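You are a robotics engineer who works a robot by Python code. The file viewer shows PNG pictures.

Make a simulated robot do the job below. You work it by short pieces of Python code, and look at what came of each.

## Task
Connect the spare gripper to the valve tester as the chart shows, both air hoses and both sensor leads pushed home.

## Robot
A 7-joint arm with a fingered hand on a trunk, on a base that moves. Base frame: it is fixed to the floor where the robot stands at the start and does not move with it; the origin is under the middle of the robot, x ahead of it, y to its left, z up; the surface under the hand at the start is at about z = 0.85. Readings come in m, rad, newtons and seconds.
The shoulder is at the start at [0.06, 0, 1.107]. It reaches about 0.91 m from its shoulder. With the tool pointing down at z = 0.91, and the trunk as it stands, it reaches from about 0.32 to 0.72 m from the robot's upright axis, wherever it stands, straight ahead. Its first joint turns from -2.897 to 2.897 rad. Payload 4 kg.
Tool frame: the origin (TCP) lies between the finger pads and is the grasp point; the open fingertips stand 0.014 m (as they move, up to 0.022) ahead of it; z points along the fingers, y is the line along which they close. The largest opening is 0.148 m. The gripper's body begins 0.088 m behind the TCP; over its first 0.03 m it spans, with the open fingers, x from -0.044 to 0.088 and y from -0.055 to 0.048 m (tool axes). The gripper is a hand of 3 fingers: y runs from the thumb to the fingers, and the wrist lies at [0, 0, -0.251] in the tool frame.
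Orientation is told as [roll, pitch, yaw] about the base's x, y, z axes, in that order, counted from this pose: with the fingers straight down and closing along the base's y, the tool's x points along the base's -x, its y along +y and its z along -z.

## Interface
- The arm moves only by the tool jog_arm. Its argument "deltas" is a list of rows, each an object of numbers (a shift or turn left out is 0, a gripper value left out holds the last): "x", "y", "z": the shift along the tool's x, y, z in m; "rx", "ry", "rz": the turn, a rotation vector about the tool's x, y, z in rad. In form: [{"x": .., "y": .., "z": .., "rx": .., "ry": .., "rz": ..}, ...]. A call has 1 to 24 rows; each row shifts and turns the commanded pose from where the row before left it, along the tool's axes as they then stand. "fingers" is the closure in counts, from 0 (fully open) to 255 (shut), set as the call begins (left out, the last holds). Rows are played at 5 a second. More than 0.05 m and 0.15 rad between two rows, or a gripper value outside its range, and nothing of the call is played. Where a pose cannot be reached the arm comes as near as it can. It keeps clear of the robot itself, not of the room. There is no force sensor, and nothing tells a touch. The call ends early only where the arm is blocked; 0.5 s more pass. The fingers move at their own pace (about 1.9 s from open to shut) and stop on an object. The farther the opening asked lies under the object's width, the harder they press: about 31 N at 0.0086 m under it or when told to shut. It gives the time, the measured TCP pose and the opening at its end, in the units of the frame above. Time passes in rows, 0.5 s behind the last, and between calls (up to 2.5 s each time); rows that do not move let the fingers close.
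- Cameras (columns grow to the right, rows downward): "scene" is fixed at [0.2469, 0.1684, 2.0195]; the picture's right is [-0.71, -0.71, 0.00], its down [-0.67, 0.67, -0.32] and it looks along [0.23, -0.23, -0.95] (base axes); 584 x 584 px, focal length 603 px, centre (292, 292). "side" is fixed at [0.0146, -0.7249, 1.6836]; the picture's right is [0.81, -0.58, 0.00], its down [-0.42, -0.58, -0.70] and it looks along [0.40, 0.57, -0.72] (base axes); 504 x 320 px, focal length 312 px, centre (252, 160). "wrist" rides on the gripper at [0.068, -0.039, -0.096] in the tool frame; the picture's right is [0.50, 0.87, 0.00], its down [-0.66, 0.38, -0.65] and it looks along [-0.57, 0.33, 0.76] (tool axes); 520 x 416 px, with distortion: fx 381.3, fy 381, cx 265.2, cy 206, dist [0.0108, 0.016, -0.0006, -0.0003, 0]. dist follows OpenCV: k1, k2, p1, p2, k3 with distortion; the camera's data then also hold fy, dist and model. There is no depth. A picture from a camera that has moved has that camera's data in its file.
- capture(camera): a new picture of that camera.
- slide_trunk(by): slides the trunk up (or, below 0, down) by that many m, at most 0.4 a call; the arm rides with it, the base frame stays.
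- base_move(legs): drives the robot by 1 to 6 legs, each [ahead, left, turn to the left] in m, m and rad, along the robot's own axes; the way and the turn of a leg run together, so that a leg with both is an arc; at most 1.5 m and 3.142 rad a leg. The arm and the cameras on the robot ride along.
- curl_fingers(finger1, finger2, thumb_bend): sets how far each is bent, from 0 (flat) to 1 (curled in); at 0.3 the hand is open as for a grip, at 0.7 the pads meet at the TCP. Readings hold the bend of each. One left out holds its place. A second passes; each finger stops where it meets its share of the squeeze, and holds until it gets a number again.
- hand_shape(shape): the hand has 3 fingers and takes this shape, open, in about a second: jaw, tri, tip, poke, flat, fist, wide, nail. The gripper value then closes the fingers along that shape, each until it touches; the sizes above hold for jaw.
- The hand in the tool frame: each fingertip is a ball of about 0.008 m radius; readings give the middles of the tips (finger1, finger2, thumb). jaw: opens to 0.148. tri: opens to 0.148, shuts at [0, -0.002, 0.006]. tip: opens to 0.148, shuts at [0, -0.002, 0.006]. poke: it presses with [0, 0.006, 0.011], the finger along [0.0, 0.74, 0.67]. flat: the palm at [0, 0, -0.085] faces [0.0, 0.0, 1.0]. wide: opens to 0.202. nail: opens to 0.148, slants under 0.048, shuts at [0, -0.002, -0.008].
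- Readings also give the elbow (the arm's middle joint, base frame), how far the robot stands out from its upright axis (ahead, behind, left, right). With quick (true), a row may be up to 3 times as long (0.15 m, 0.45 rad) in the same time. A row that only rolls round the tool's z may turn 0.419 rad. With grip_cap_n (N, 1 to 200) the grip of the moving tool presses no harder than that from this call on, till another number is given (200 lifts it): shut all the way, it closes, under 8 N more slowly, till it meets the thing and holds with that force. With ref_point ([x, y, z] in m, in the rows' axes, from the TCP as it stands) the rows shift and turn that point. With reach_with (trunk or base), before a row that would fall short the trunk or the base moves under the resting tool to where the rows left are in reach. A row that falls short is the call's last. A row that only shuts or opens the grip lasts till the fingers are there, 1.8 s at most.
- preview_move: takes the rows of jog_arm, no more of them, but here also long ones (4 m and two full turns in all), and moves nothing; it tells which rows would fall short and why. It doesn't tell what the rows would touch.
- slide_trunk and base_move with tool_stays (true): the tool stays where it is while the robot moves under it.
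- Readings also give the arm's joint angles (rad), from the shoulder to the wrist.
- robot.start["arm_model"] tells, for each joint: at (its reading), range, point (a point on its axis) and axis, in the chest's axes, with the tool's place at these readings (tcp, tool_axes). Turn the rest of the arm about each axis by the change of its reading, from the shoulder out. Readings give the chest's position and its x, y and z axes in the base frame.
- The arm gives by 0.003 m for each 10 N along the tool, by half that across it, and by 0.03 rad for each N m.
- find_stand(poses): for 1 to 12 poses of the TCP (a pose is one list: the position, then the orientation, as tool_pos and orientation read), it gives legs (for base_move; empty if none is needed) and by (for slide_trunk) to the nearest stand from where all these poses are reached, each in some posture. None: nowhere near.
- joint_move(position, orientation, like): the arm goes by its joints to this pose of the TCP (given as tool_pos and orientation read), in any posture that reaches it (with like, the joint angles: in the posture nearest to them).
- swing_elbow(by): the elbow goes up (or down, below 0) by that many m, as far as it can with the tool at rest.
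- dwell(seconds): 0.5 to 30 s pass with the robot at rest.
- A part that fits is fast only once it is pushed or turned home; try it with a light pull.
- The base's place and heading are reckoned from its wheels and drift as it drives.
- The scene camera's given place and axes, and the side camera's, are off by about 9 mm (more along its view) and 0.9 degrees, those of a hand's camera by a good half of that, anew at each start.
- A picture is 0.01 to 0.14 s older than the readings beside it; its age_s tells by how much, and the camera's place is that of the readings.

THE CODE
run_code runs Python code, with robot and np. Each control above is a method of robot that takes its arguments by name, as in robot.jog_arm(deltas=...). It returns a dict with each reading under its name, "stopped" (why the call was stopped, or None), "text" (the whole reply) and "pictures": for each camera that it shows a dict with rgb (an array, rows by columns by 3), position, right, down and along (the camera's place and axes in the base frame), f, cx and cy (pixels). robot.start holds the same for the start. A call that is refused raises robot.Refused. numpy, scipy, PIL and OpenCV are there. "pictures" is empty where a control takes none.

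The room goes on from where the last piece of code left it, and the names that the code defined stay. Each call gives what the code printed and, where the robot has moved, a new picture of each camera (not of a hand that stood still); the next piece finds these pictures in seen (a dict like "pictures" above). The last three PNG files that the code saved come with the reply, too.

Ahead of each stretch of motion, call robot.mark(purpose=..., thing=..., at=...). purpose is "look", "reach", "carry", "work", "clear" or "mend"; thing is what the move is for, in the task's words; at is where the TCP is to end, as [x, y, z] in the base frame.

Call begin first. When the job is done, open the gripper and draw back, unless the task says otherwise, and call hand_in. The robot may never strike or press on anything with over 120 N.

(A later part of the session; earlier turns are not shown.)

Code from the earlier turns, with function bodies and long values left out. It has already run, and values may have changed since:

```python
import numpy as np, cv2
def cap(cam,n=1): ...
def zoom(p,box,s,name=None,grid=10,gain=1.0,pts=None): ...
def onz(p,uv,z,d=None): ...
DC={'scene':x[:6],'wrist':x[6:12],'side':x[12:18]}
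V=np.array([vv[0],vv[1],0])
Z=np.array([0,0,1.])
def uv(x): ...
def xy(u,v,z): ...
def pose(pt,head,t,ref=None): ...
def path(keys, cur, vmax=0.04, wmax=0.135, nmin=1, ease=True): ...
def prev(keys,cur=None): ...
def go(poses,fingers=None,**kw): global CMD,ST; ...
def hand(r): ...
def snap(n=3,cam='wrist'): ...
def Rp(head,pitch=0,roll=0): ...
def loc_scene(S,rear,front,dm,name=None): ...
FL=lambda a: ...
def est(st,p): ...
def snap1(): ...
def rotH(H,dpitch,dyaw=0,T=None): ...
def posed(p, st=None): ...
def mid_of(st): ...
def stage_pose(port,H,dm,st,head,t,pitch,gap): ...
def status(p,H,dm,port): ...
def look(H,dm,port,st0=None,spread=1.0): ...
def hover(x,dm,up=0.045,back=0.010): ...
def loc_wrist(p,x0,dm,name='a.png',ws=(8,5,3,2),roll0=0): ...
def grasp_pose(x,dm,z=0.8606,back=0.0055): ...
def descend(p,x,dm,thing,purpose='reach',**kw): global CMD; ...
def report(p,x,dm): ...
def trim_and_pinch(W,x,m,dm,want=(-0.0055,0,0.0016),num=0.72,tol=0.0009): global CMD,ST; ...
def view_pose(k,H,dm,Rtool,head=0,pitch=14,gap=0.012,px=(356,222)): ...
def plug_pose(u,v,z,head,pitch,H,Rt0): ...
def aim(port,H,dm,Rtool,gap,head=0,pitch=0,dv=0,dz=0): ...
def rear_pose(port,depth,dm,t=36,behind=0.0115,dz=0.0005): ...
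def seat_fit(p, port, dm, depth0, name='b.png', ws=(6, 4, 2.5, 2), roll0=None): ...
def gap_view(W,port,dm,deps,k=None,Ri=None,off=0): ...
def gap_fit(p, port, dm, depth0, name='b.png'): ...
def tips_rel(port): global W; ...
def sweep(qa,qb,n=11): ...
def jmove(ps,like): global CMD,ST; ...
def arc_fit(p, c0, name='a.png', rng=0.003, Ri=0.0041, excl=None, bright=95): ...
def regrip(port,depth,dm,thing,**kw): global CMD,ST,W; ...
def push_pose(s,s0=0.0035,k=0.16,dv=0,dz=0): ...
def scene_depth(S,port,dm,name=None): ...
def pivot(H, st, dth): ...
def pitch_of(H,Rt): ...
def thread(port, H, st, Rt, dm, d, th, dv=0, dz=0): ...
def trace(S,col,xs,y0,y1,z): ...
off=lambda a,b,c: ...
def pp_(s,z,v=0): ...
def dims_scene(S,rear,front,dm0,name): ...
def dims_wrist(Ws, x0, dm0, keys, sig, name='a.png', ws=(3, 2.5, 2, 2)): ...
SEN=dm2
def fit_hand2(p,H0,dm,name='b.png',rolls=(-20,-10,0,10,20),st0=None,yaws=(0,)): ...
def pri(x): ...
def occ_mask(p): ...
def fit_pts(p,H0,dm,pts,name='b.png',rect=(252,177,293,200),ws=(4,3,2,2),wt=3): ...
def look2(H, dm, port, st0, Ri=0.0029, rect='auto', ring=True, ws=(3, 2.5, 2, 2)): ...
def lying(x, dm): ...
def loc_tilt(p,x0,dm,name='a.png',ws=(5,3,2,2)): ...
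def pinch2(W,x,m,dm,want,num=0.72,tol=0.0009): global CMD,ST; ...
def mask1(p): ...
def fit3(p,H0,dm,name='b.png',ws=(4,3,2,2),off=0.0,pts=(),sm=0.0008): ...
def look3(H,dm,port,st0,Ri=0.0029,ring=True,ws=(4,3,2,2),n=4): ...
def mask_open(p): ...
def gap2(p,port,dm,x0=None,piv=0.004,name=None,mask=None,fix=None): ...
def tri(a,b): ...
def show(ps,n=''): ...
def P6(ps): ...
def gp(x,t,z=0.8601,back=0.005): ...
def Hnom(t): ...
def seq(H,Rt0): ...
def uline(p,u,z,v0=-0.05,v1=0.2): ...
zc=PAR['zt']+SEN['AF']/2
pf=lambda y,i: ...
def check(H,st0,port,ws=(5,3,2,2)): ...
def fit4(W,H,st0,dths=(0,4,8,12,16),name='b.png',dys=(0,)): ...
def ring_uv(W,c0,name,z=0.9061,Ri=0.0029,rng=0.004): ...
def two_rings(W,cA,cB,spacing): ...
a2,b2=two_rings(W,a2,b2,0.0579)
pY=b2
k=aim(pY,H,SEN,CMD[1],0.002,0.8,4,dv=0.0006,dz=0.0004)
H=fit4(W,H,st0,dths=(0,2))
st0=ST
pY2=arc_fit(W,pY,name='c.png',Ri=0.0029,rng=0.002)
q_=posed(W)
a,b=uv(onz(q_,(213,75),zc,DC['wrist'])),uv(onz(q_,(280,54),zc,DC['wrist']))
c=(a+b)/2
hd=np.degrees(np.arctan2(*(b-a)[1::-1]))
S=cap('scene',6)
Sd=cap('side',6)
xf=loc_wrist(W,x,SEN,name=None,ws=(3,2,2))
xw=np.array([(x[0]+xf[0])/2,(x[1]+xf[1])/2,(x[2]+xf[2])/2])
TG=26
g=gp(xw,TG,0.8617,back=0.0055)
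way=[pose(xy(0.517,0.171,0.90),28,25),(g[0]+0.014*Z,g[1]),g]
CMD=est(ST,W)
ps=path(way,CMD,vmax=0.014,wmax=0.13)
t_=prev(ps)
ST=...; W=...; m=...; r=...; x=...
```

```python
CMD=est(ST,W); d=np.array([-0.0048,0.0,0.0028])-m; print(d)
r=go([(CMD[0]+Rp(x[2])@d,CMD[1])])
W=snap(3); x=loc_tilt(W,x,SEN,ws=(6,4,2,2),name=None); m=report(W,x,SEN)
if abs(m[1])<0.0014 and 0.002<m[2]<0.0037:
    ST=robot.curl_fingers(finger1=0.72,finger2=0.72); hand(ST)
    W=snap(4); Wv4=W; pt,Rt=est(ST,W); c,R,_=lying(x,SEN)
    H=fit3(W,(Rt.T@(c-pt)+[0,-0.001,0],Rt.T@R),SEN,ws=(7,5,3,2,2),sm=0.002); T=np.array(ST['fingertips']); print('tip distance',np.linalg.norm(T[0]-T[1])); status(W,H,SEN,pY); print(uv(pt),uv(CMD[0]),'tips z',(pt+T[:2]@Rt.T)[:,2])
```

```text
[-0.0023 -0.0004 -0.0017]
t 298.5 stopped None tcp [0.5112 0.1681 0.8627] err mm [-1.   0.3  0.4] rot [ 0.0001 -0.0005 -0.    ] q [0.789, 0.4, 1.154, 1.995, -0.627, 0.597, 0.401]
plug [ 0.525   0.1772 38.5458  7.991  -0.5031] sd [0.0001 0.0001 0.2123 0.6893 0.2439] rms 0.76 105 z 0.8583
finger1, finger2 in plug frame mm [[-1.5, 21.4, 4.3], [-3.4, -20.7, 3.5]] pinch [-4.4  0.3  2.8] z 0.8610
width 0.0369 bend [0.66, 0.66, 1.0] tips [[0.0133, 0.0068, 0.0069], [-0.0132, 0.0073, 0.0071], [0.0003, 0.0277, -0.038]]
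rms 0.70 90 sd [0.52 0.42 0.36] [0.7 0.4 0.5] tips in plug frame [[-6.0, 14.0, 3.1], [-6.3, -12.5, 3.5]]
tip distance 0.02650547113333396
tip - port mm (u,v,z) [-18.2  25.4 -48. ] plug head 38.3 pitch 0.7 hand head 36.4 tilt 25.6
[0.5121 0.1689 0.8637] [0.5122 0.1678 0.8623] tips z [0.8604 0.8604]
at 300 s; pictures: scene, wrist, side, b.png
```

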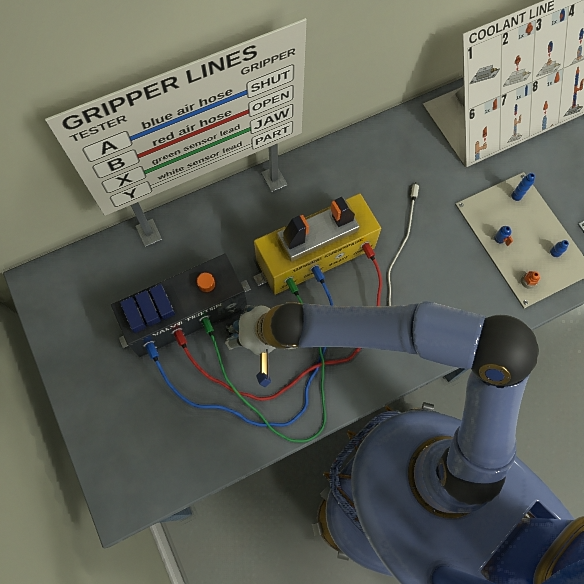

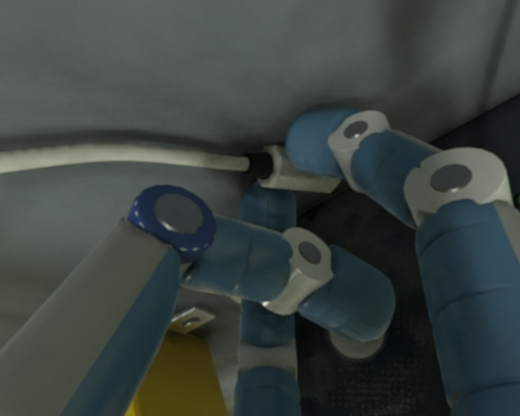

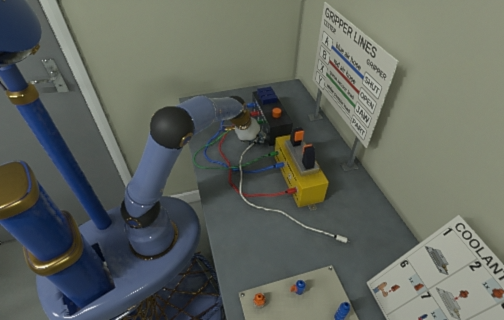

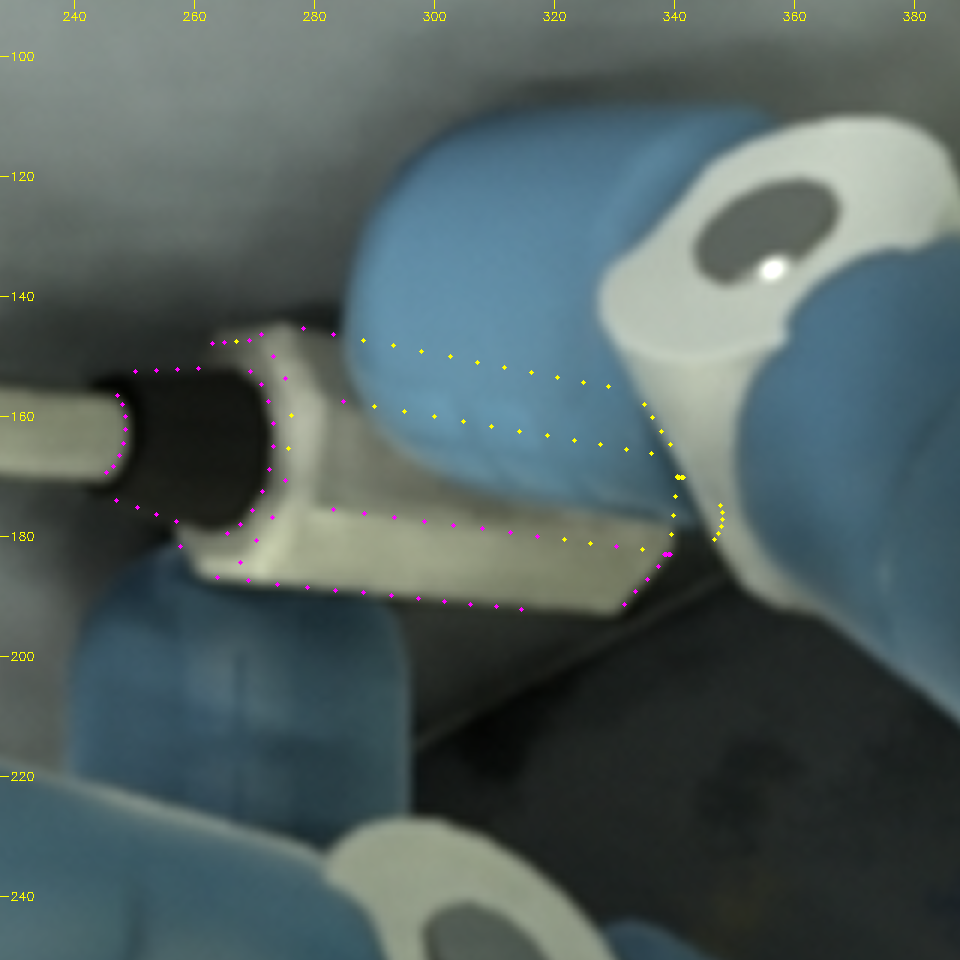

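```python
H=fit3(W,H,SEN,name=None,ws=(2,2)); st0=ST
robot.mark(purpose='work',thing='seat the white plug deeper in the pinch',at=FL(CMD[0]-0.004*Z))
r=go([(CMD[0]-0.002*Z,CMD[1]),(CMD[0]-0.004*Z,CMD[1])]); hand(r)
W=snap(4); Wv5=W; H=fit3(W,(H[0]+np.array([0,0,-0.001]),H[1]),SEN,ws=(5,3,2,2)); pt,Rt=est(ST,W); T=np.array(ST['fingertips']); print('tip distance',np.linalg.norm(T[0]-T[1])); status(W,H,SEN,pY); print(uv(pt),uv(CMD[0]),'tips z',(pt+T[:2]@Rt.T)[:,2],'plug z',(pt+Rt@H[0])[2])
```

```text
rms 0.79 90 sd [0.29 0.19 0.22] [0.7 0.4 0.4] tips in plug frame [[-5.3, 13.5, 2.4], [-5.5, -13.0, 2.9]]
t 300.7 stopped None tcp [0.5115 0.1678 0.8627] err mm [-0.7 -0.   4.4] rot [ 0.0062 -0.0121  0.001 ] q [0.794, 0.394, 1.154, 2.004, -0.628, 0.579, 0.4]
width 0.0365 bend [0.65, 0.66, 1.0] tips [[0.0134, 0.0078, 0.0065], [-0.013, 0.0076, 0.0073], [0.0003, 0.0277, -0.038]]
rms 0.78 93 sd [0.29 0.2  0.22] [0.6 0.4 0.4] tips in plug frame [[-5.3, 13.4, 2.6], [-5.8, -13.0, 2.0]]
tip distance 0.026412875648062252
tip - port mm (u,v,z) [-19.2  24.6 -47.2] plug head 38.0 pitch 0.5 hand head 36.6 tilt 26.2
[0.5113 0.1677 0.8631] [0.5122 0.1678 0.8583] tips z [0.8607 0.8599] plug z 0.8580694751342571
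at 301 s; pictures: scene, wrist, side, b.png
```

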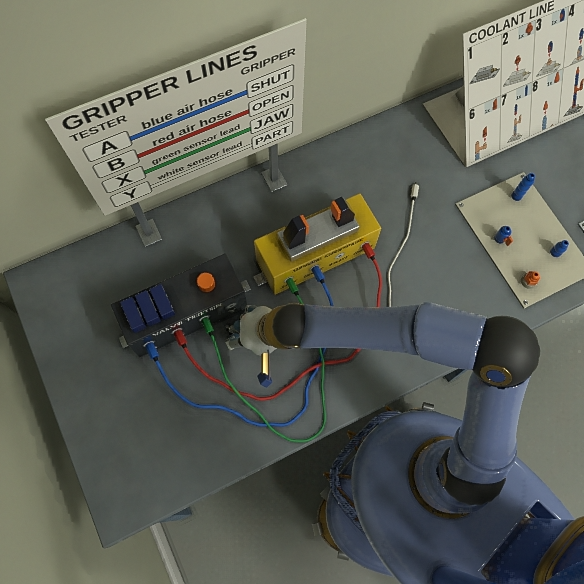

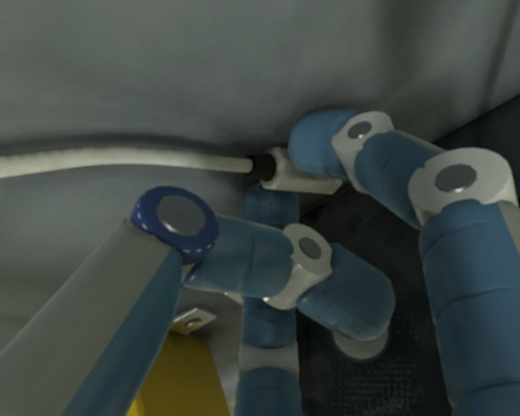

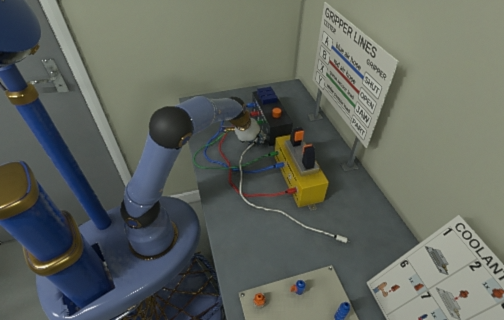

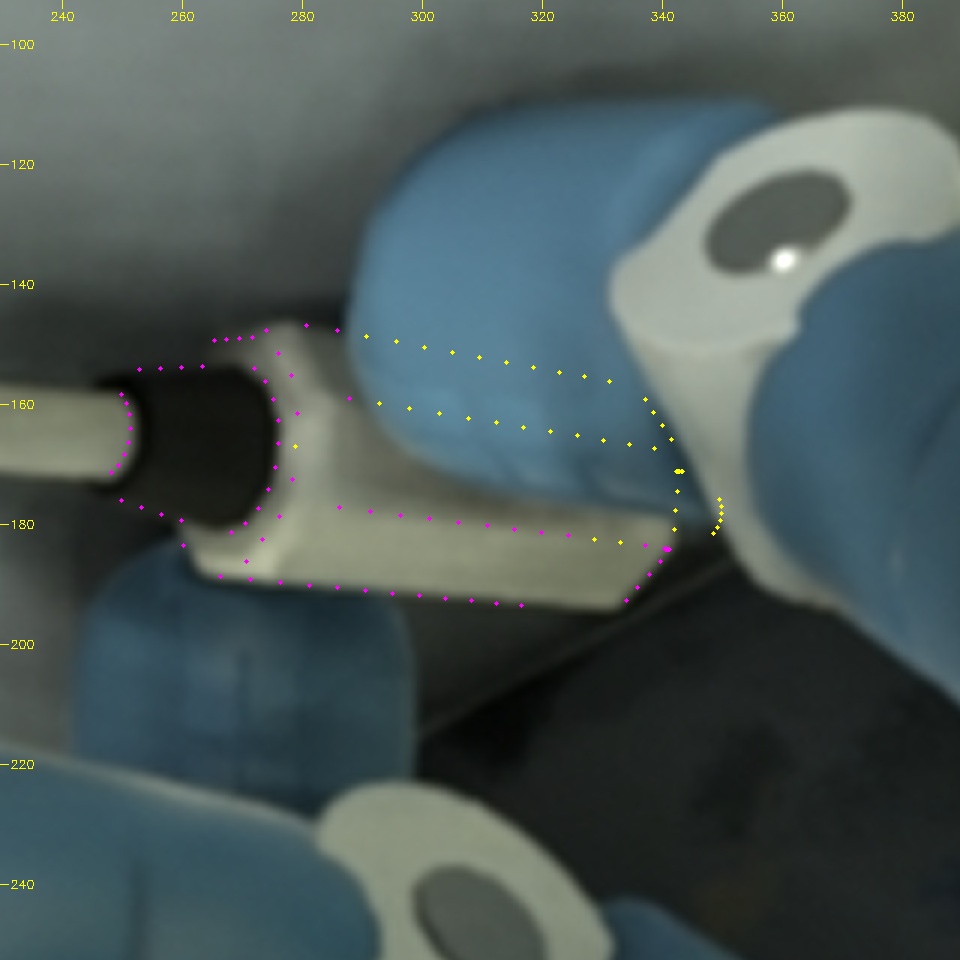

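```python
st0=ST; Rt0=est(ST,W)[1]
k0=[(CMD[0]+0.003*Z,CMD[1]),(CMD[0]+0.0065*Z,CMD[1])]
keys=[plug_pose(*k,H,Rt0) for k in [(0.521,0.174,0.882,31,3),(0.523,0.1695,0.903,10,3)]]+[aim(pY,H,SEN,Rt0,0.004,-0.5,1.5,dv=0.0,dz=0.0)]
ps=k0+path(keys,k0[-1],vmax=0.014,wmax=0.13); print(len(ps))
robot.mark(purpose='carry',thing='white sensor lead, plug for Y',at=FL(keys[-1][0]))
r=go(ps); hand(r)
W=snap(2); H=fit4(W,H,st0,dths=(0,3)); st0=ST
pY2=arc_fit(W,pY,name='c.png',Ri=0.0029,rng=0.002); status(W,H,SEN,pY2)
```

```text
9
t 303.0 stopped None tcp [0.5168 0.1662 0.9097] err mm [-1.2 -2.4  0.2] rot [-0.0015 -0.0096 -0.0005] q [0.442, 0.291, 0.93, 1.862, -0.77, 0.885, 1.229]
width 0.0367 bend [0.66, 0.65, 1.0] tips [[0.013, 0.0058, 0.0071], [-0.0141, 0.007, 0.0081], [0.0003, 0.0277, -0.038]]
rms 0.83 90 sd [0.26 0.19 0.21] [0.6 0.4 0.4] tips in plug frame [[-4.0, 13.8, 2.1], [-4.9, -13.4, 1.7]]
ring [0.5627 0.1666 0.9072] shift mm [-1.3  1.8] sd [0.05 0.06] n 43 med 0.19
tip - port mm (u,v,z) [-6.5 -0.4 -2.2] plug head 3.0 pitch 2.6 hand head -2.0 tilt 27.8
at 303 s; pictures: scene, wrist, side, b.png, c.png
```

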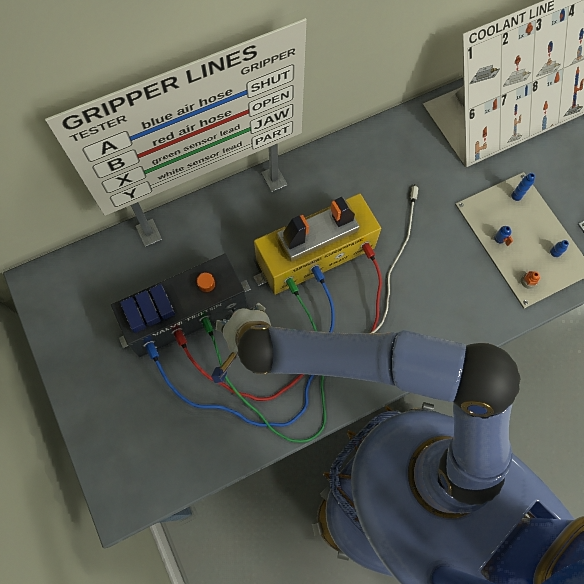

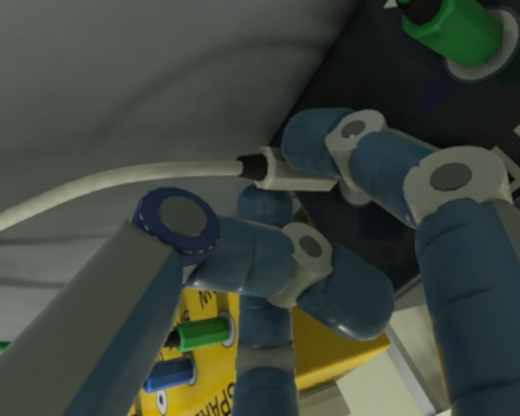

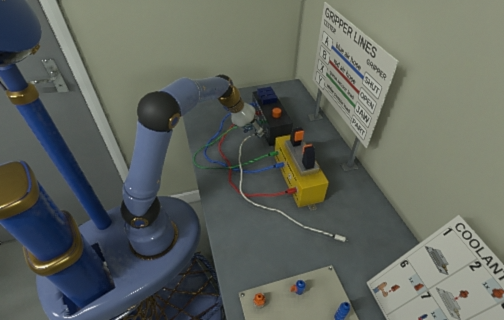

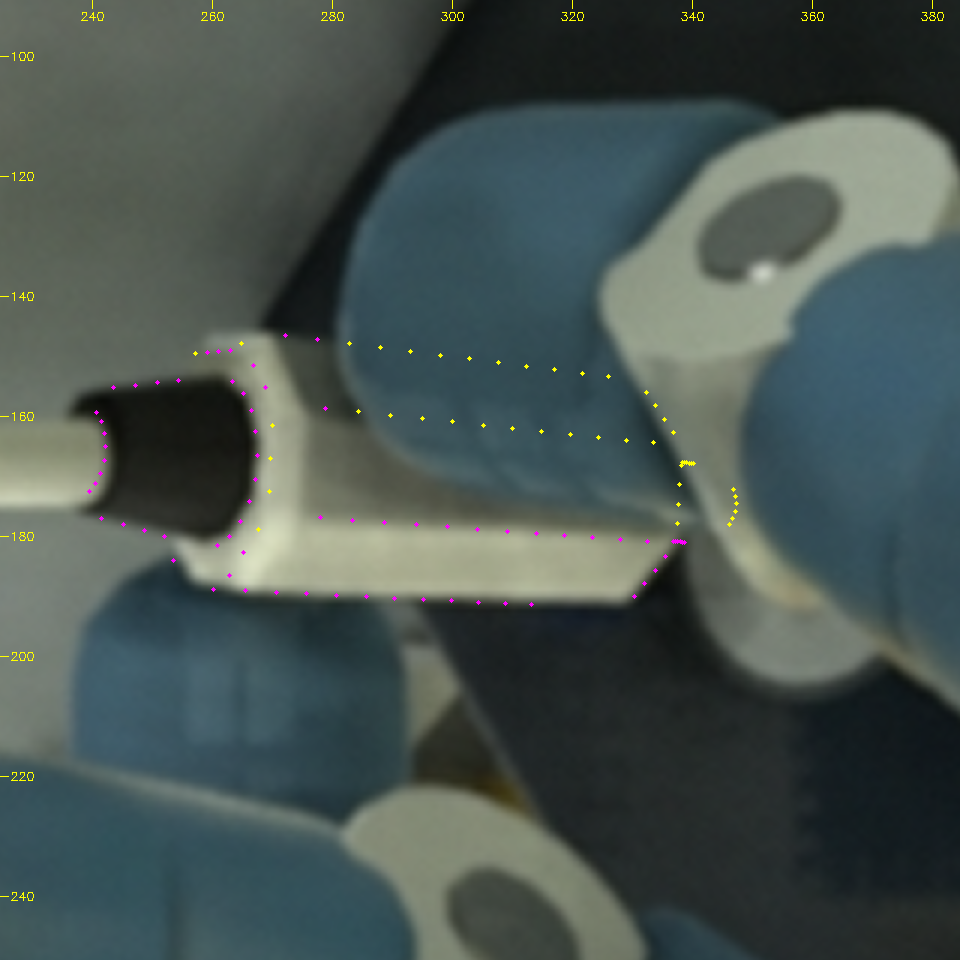

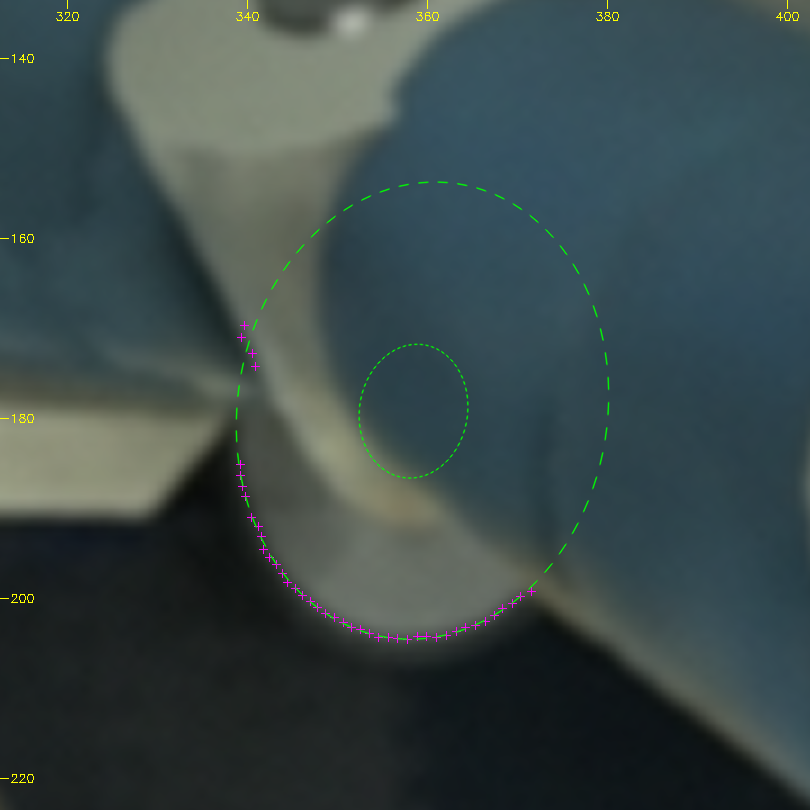

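```python
a2,b2=two_rings(W,pY2+0.0579*V,pY2,0.0579); a2,b2=two_rings(W,a2,b2,0.0579)
tip=status(W,H,SEN,b2); e=uv(tip-b2)*1e3
CMD=est(ST,W); N0=CMD
s0,v0,z0=-e[0],0.7-e[1],0.4-e[2]; print(s0,v0,z0)
ks=[pp_(s0*0.35,z0*0.8,v0*0.8),pp_(s0-2.0,z0,v0)]
robot.mark(purpose='carry',thing='white sensor lead, plug for Y',at=FL(ks[-1][0]))
if abs(v0)<4 and abs(z0)<4 and 3<s0<10:
    r=go(ks); hand(r)
    W=snap(2); H=fit3(W,(H[0]+(mid_of(ST)-mid_of(st0)),H[1]),SEN,ws=(3,2,2)); st0=ST
    a2,b2=two_rings(W,a2,b2,0.0579); tip=status(W,H,SEN,b2)
```

```text
ring [0.5627 0.2244 0.9075] shift mm [-0.2  0.2] sd [0.04 0.04] n 60 med 0.25
ring [0.5627 0.1667 0.9072] shift mm [0. 0.] sd [0.05 0.06] n 43 med 0.23
scaled [0.563  0.2244 0.9073] [0.563  0.1665 0.907 ]
ring [0.563  0.2244 0.9073] shift mm [0. 0.] sd [0.04 0.04] n 61 med 0.25
ring [0.563  0.1664 0.9071] shift mm [-0.  0.] sd [0.05 0.06] n 43 med 0.22
scaled [0.5629 0.2244 0.9074] [0.5629 0.1665 0.9071]
tip - port mm (u,v,z) [-6.8 -0.2 -2.1] plug head 3.0 pitch 2.6 hand head -2.0 tilt 27.8
6.8344723066174735 0.9055915147770053 2.479577141075428
t 303.7 stopped None tcp [0.5211 0.1688 0.9114] err mm [-1.1  2.1 -0.4] rot [0.0007 0.0046 0.0023] q [0.433, 0.305, 0.927, 1.838, -0.768, 0.901, 1.218]
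width 0.0367 bend [0.66, 0.65, 1.0] tips [[0.013, 0.0058, 0.0071], [-0.0141, 0.007, 0.0081], [0.0003, 0.0277, -0.038]]
rms 0.61 86 sd [0.26 0.19 0.21] [1.1 0.4 0.6] tips in plug frame [[-4.0, 13.8, 1.7], [-5.6, -13.3, 2.8]]
ring [0.5629 0.2253 0.9059] shift mm [ 0.9 -1.5] sd [0.04 0.04] n 64 med 0.25
ring [0.5629 0.1672 0.9056] shift mm [ 0.7 -1.5] sd [0.2  0.09] n 14 med 0.31
scaled [0.5626 0.2253 0.9061] [0.5626 0.1674 0.9058]
tip - port mm (u,v,z) [-2.   2.9  0.7] plug head 4.7 pitch 2.6 hand head -1.9 tilt 27.5
at 304 s; pictures: scene, wrist, side, b.png
```

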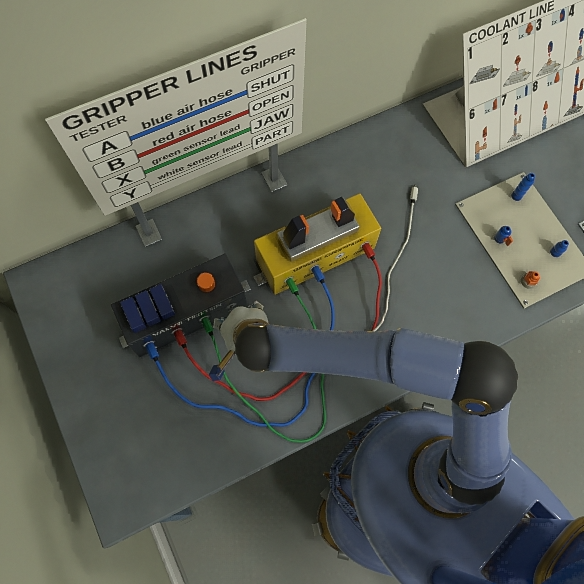

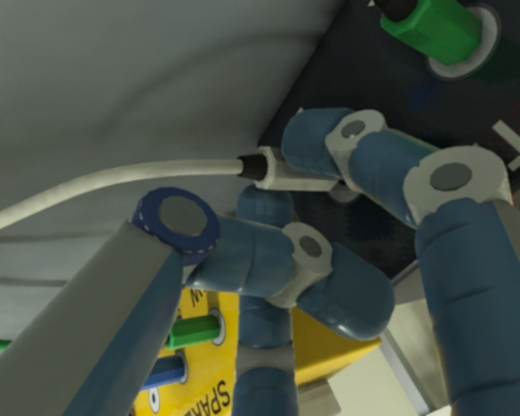

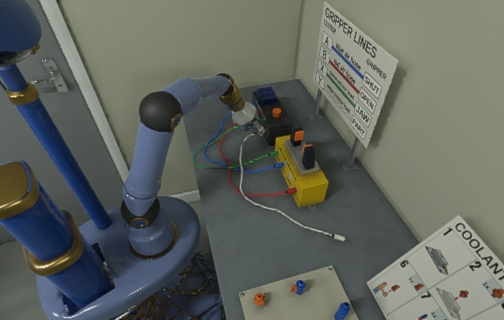

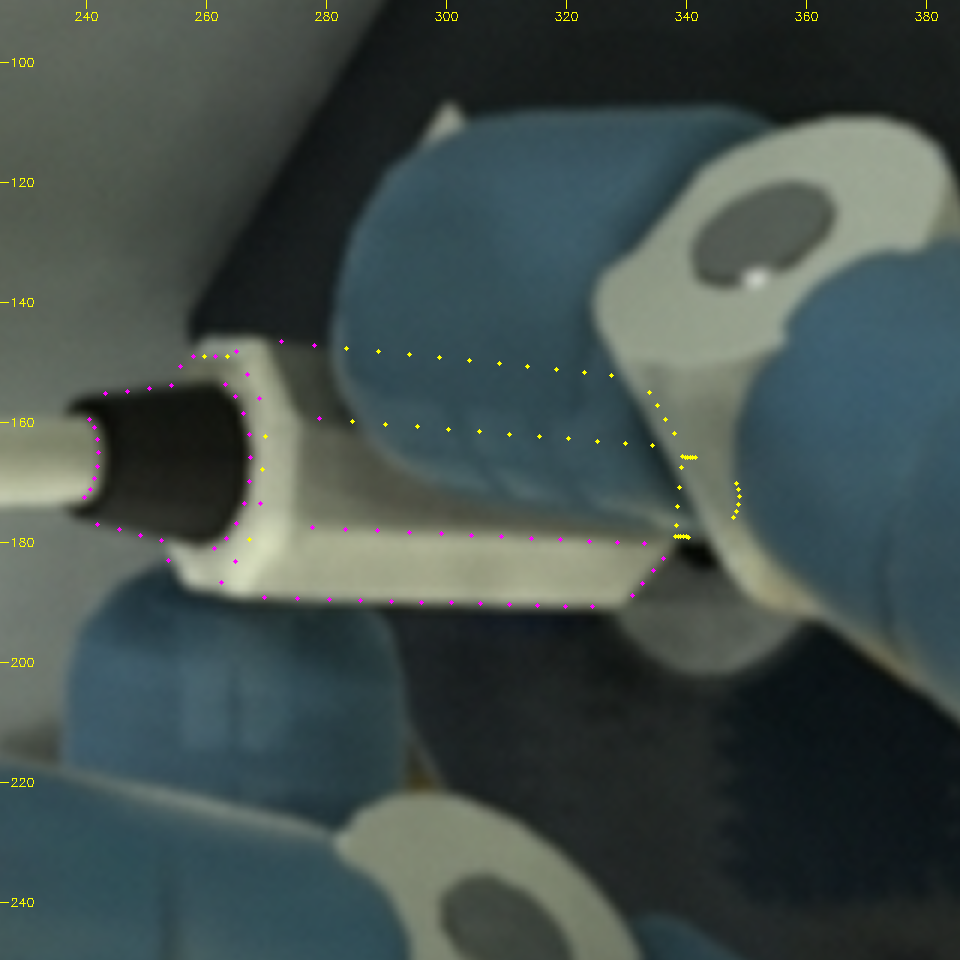

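```python
Hprev=H
s1,v1,z1=s0-2.0,v0,z0
r=go([pp_(s1+0.2,z1,v1-1.9)]); hand(r)
W=snap(2); H=fit3(W,(H[0]+(mid_of(ST)-mid_of(st0)),H[1]),SEN,ws=(3,2,2)); st0=ST
a2,b2=two_rings(W,a2,b2,0.0579); tip=status(W,H,SEN,b2); status(W,Hprev,SEN,b2); status(W,H,SEN,a2-0.0579*V-0.0002*Z)
```

```text
t 304.3 stopped None tcp [0.5203 0.1672 0.9108] err mm [-2.2  2.4 -1. ] rot [-0.0003  0.0047 -0.0007] q [0.442, 0.3, 0.927, 1.845, -0.764, 0.894, 1.215]
width 0.0369 bend [0.66, 0.65, 1.0] tips [[0.013, 0.0058, 0.0071], [-0.0141, 0.007, 0.0081], [0.0002, 0.0287, -0.0385]]
rms 0.53 84 sd [0.26 0.2  0.21] [1.1 0.4 0.6] tips in plug frame [[-4.2, 13.8, 1.8], [-5.5, -13.3, 2.7]]
ring [0.5626 0.2253 0.9056] shift mm [-0.  -0.6] sd [0.05 0.04] n 65 med 0.26
ring [0.5626 0.1674 0.9054] shift mm [-0.  -0.4] sd [0.26 0.26] n 14 med 0.27
scaled [0.5626 0.2253 0.9056] [0.5626 0.1674 0.9054]
tip - port mm (u,v,z) [-2.6  0.   0.9] plug head 4.0 pitch 2.7 hand head -2.0 tilt 27.5
tip - port mm (u,v,z) [-2.6  0.3  0.8] plug head 4.5 pitch 2.6 hand head -2.0 tilt 27.5
tip - port mm (u,v,z) [-2.6  0.   0.9] plug head 4.0 pitch 2.7 hand head -2.0 tilt 27.5
at 304 s; pictures: scene, wrist, side, b.png
```

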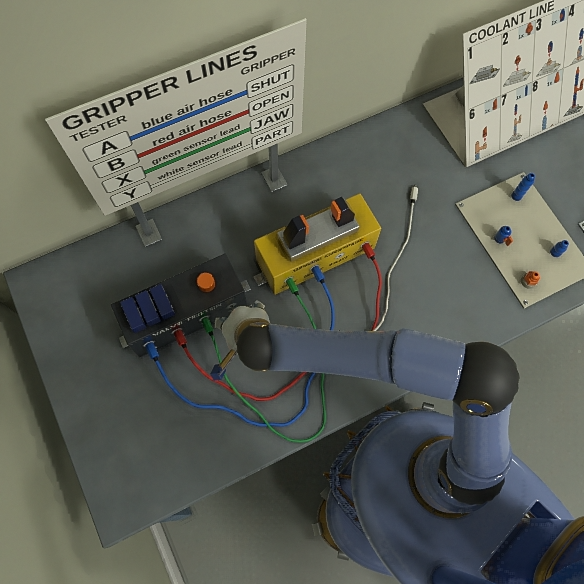

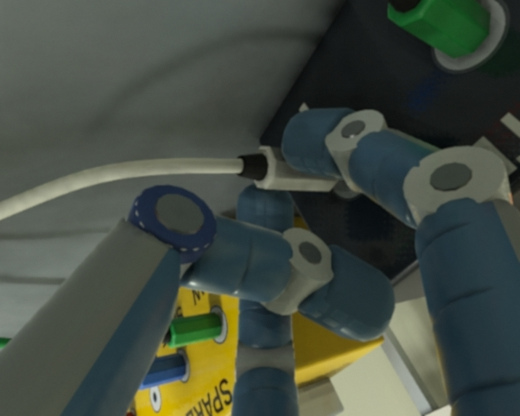

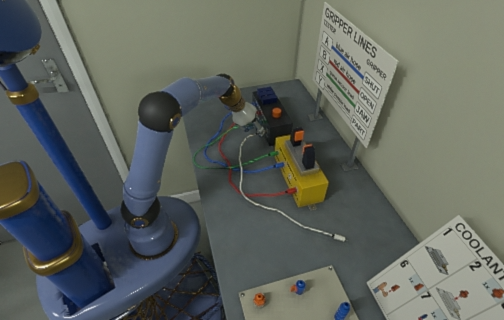

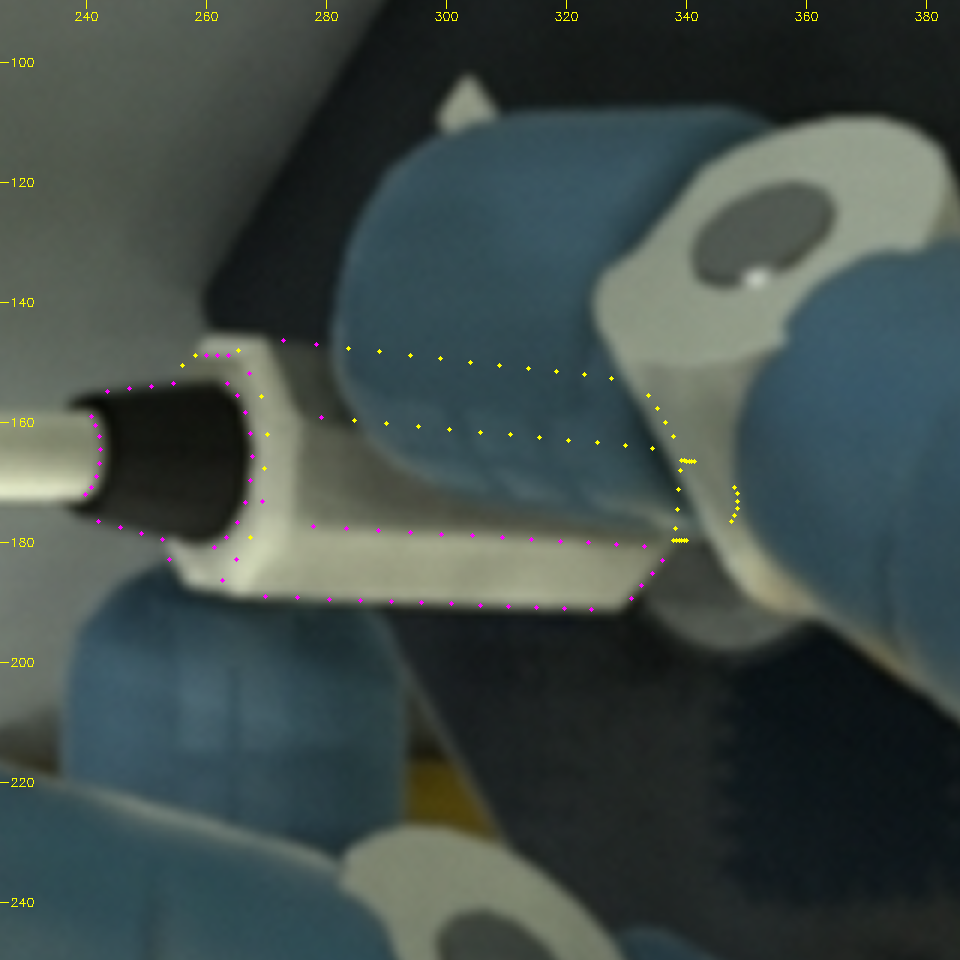

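```python
s1,v1,z1=s1+0.2,v1-1.9,z1
ks=[pp_(s1+2.0,z1-0.2,v1+0.1),pp_(s1+4.2,z1-0.2,v1+0.2),pp_(s1+6.5,z1+0.2,v1+0.4)]
robot.mark(purpose='work',thing='white sensor lead into Y',at=FL(ks[-1][0]))
r=go(ks); hand(r)
W=snap(2); H=fit3(W,(H[0]+(mid_of(ST)-mid_of(st0)),H[1]),SEN,ws=(4,3,2,2)); st0=ST
a2=arc_fit(W,a2,name=None,Ri=0.0029,rng=0.002); b2=a2-0.0579*V-0.0002*Z; tip=status(W,H,SEN,b2)
```

```text
t 305.3 stopped None tcp [0.5279 0.1673 0.9108] err mm [-1.1  2.1 -1.2] rot [-0.0003  0.0047 -0.0007] q [0.431, 0.319, 0.918, 1.82, -0.775, 0.902, 1.21]
width 0.0355 bend [0.68, 0.67, 1.0] tips [[0.0112, 0.0056, 0.0059], [-0.0116, 0.0063, 0.0061], [0.0004, 0.028, -0.0378]]
rms 0.55 50 sd [0.4  0.22 0.25] [1.3 1.1 1.3] tips in plug frame [[-2.3, 11.3, 1.7], [-4.1, -11.4, 1.0]]
ring [0.5626 0.2254 0.9061] shift mm [0.1 0.5] sd [0.04 0.04] n 64 med 0.26
tip - port mm (u,v,z) [2.2 1.7 3.9] plug head 4.5 pitch 4.4 hand head -2.0 tilt 27.5
at 305 s; pictures: scene, wrist, side, b.png
```

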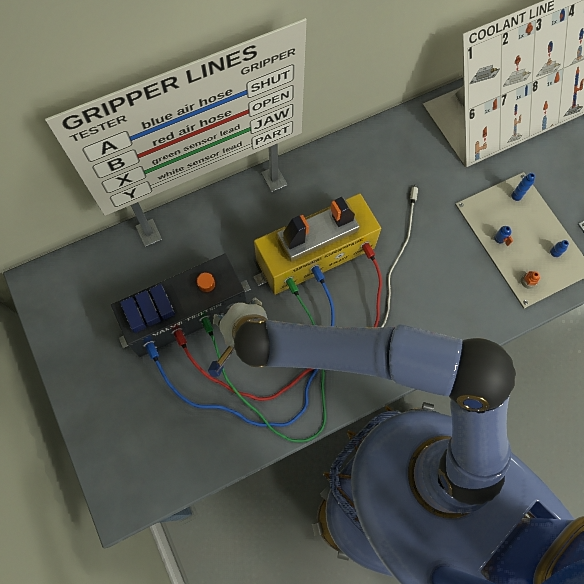

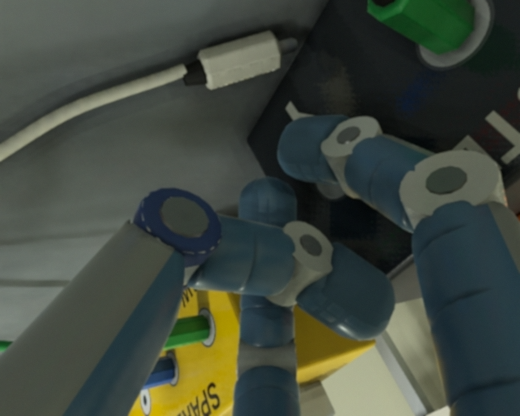

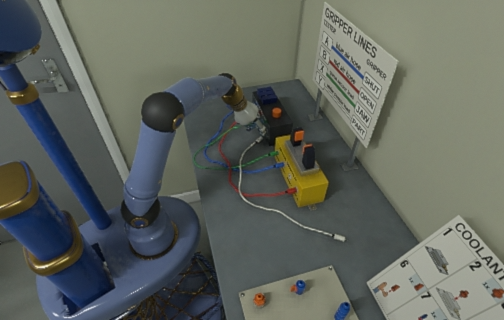

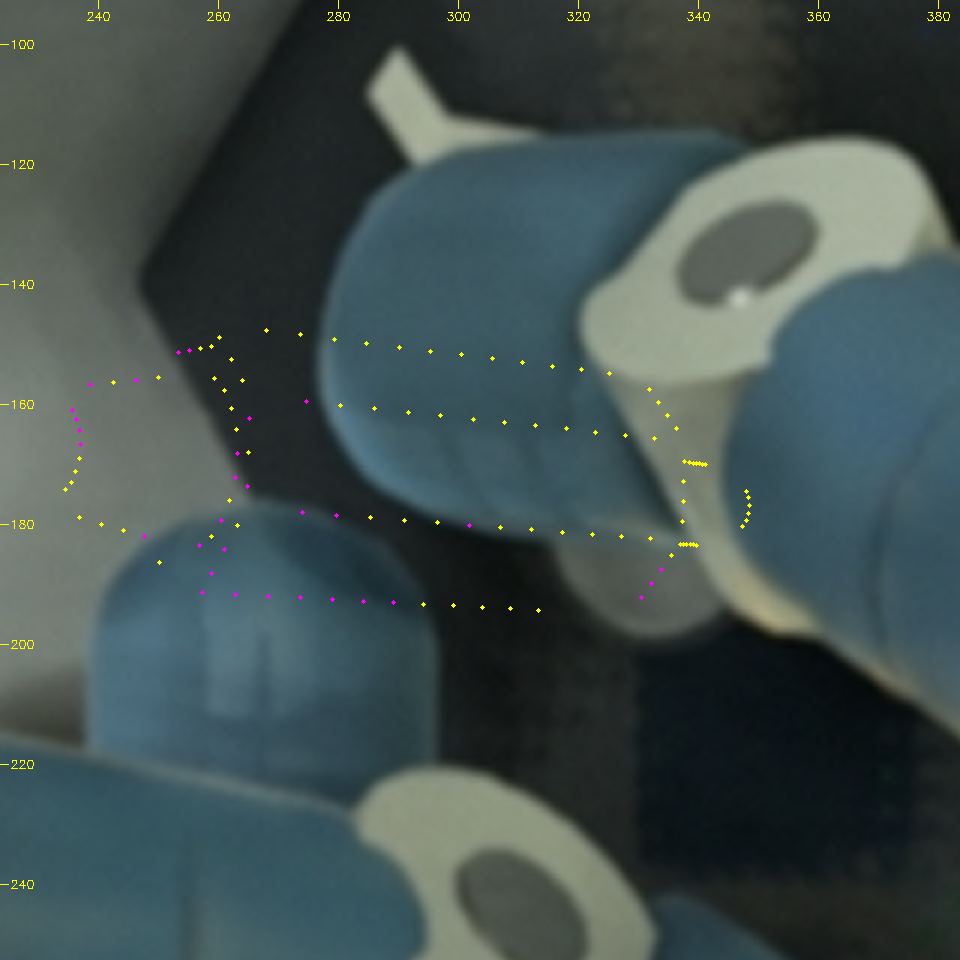

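```python
W=snap(5); q_=posed(W)
a,b=uv(onz(q_,(203,70),zc,DC['wrist'])),uv(onz(q_,(276,50),zc,DC['wrist'])); c=(a+b)/2; hd=np.degrees(np.arctan2(*(b-a)[1::-1])); print(c,hd)
x=loc_tilt(W,[c[0],c[1],hd,0,0],SEN,ws=(8,5,3,2,2)); xf=loc_wrist(W,x,SEN,name=None,ws=(3,2,2)); hand(ST)
print('white lead',np.round([uv(onz(q_,p_,0.8545,DC['wrist']))[:2] for p_ in [(180,73),(130,88),(80,107),(40,128),(3,152)]],3).tolist())
```

```text
[0.5352 0.178  0.8581] 32.26392244601707
plug [ 0.5338  0.1773 33.0683  1.6598 -0.9546] sd [0.0001 0.0001 0.3911 0.5994 0.535 ] rms 0.63 117 z 0.8584
plug [ 0.534   0.1772 33.2692  1.5801 -0.6727] rms 0.62 118
width 0.0355 bend [0.68, 0.67, 1.0] tips [[0.0112, 0.0056, 0.0059], [-0.0116, 0.0063, 0.0061], [0.0004, 0.028, -0.0378]]
white lead [[0.516, 0.165], [0.5, 0.154], [0.486, 0.142], [0.475, 0.13], [0.464, 0.117]]
at 305 s; pictures: a.png
```

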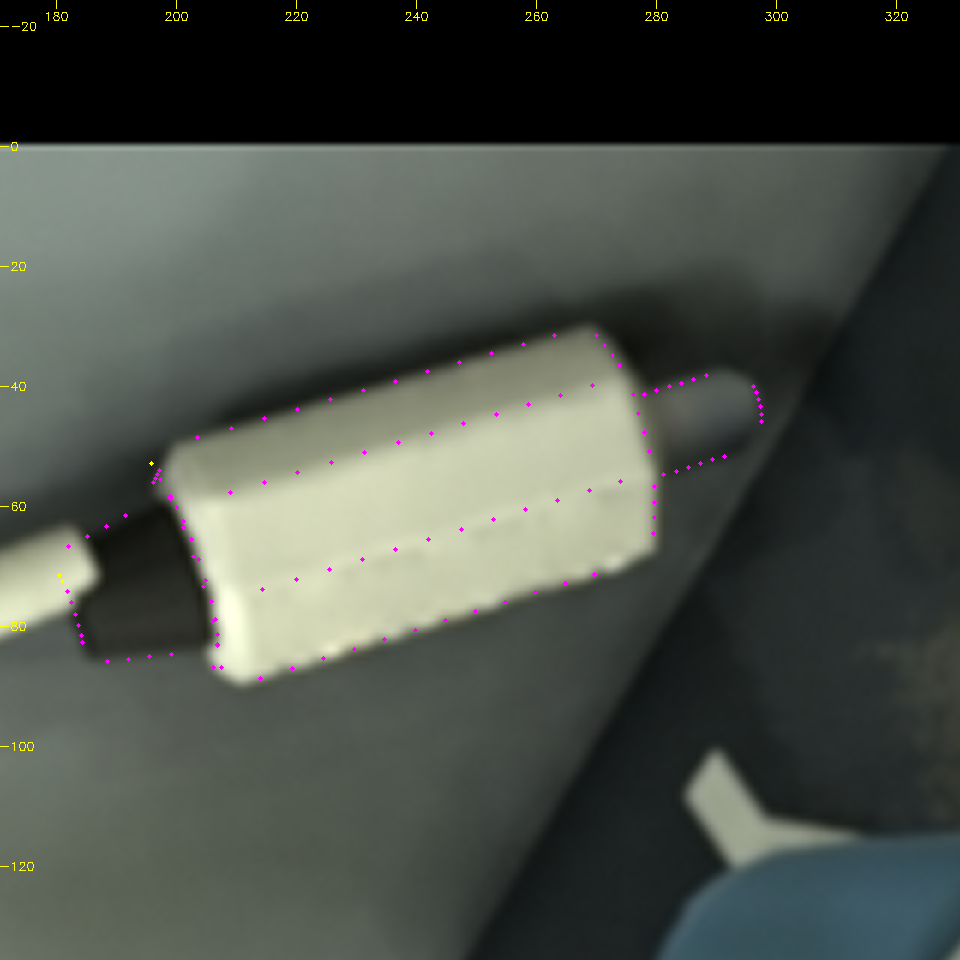

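```python
xw=np.array([(x[0]+xf[0])/2,(x[1]+xf[1])/2,(x[2]+xf[2])/2]); print(xw)
TG=23; g=gp(xw,TG,0.8608,back=0.0075)
way=[pose(xy(0.524,0.171,0.898),24,25),(g[0]+0.014*Z,g[1]),g]
CMD=est(ST,W); ps=path(way,CMD,vmax=0.014,wmax=0.13); print(len(ps))
robot.mark(purpose='mend',thing='white sensor lead, dropped plug for Y',at=FL(g[0]))
ST=robot.curl_fingers(finger1=0.625,finger2=0.625,thumb_bend=1.0); hand(ST)
W=snap(3); x=loc_tilt(W,x,SEN,ws=(8,5,3,2,2),name='b.png')
if np.hypot(*(x[:2]-xw[:2]))<0.002:
    r=go(ps,grip_cap_n=200); hand(r)
    W=snap(4); x=loc_tilt(W,list(xw)+[1,-1],SEN,ws=(8,5,3,2,2)); m=report(W,x,SEN)
```

```text
[ 0.5339  0.1773 33.1688]
8
width 0.0392 bend [0.62, 0.62, 1.0] tips [[0.02, 0.0111, 0.0064], [-0.0194, 0.0105, 0.0058], [-0.0001, 0.0272, -0.0425]]
plug [ 0.5333  0.1782 38.6272 18.2023  4.4082] sd [0.0001 0.0002 0.7732 0.6551 1.005 ] rms 0.84 92 z 0.8593
t 308.5 stopped None tcp [0.5171 0.1677 0.8631] err mm [-1.2  0.7  0.5] rot [0.0034 0.0039 0.0028] q [0.73, 0.431, 1.117, 1.932, -0.641, 0.682, 0.454]
width 0.0364 bend [0.62, 0.62, 1.0] tips [[0.02, 0.0111, 0.0064], [-0.0194, 0.0105, 0.0058], [0.0001, 0.0283, -0.0376]]
plug [ 0.5312  0.1765 29.8277 17.3363 -2.8469] sd [0.0002 0.0001 0.2721 0.7899 0.3092] rms 1.02 78 z 0.8589
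finger1, finger2 in plug frame mm [[-4.1, 19.4, 3.3], [-2.4, -20.0, 3.4]] pinch [-4.5 -0.7  2.9] z 0.8611
at 309 s; pictures: scene, wrist, side, b.png, a.png
```

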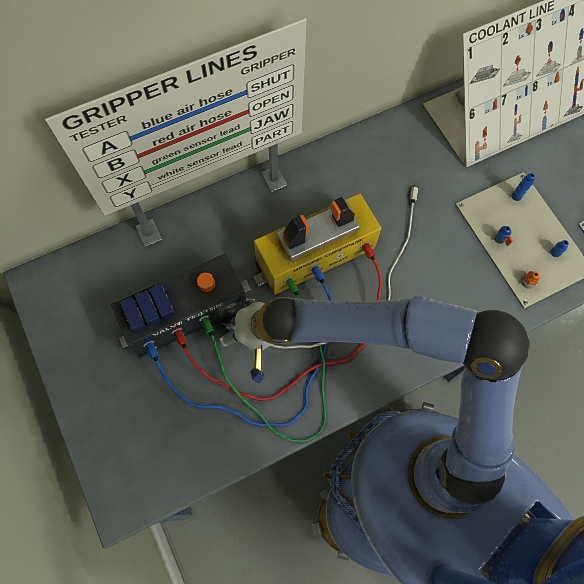

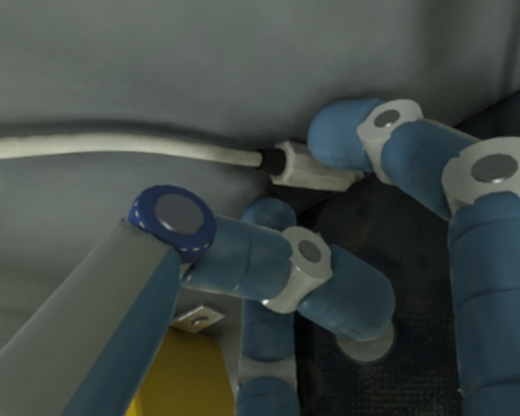

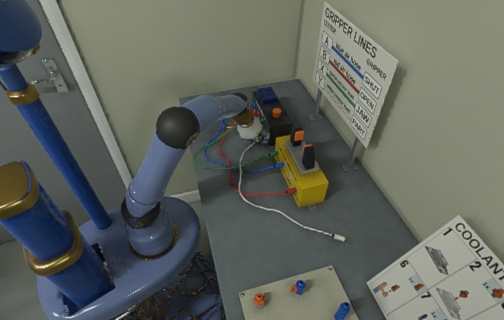

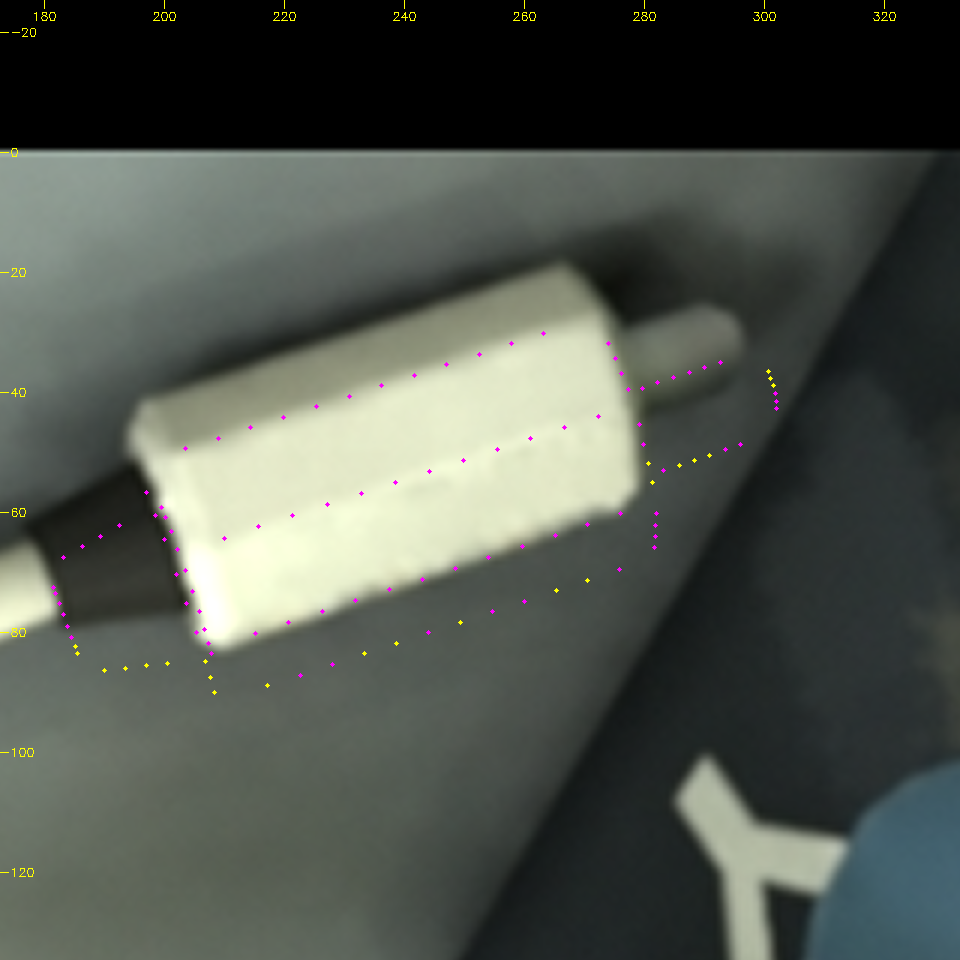

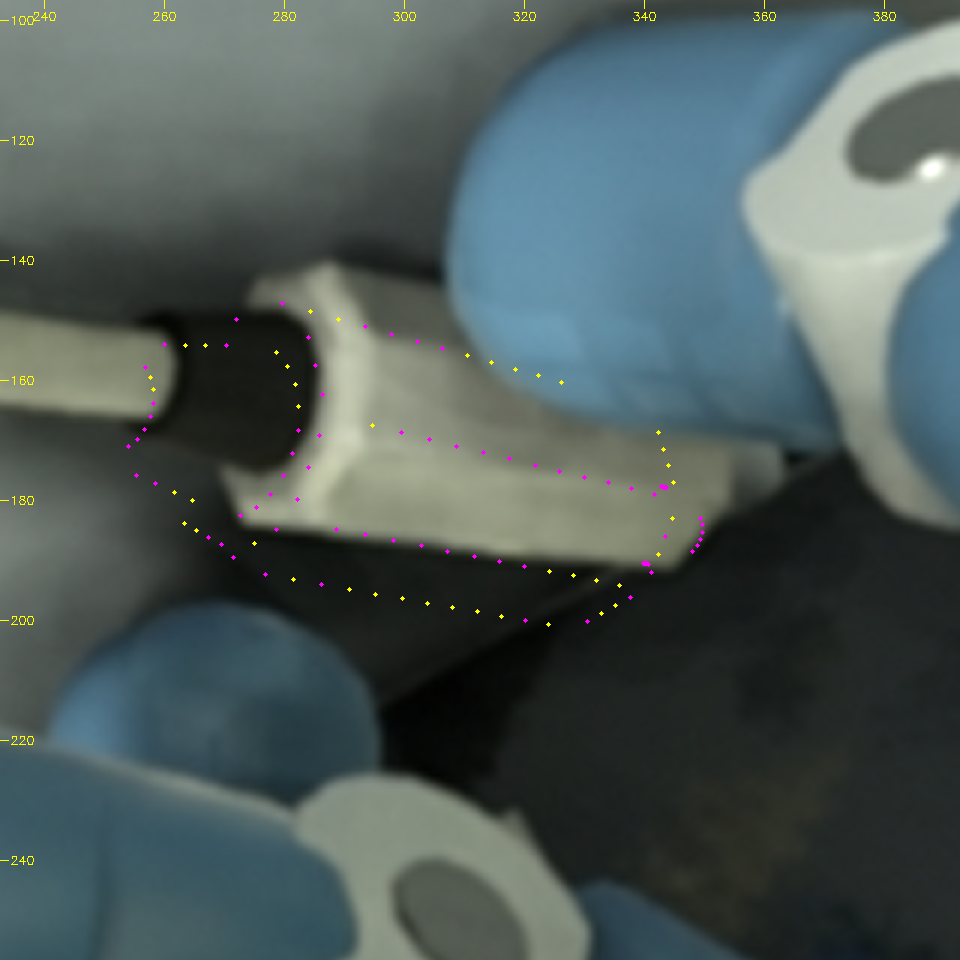

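```python
q_=posed(W)
a,b=uv(onz(q_,(281,162),zc,DC['wrist'])),uv(onz(q_,(347,174),zc,DC['wrist'])); c=(a+b)/2; hd=np.degrees(np.arctan2(*(b-a)[1::-1])); print(c,hd)
x=loc_tilt(W,[c[0],c[1],hd,-3,0],SEN,ws=(5,4,3,2,2)); m=report(W,x,SEN)
```

```text
[0.5331 0.1819 0.8581] 35.314826006343445
plug [ 0.5304  0.1803 32.974  -1.9811 -2.0242] sd [0.0002 0.0001 0.37   0.7834 0.4052] rms 1.13 72 z 0.8586
finger1, finger2 in plug frame mm [[-4.4, 16.0, 3.3], [-4.9, -23.5, 3.4]] pinch [-5.9 -4.1  2.9] z 0.8611
at 309 s; pictures: a.png
```

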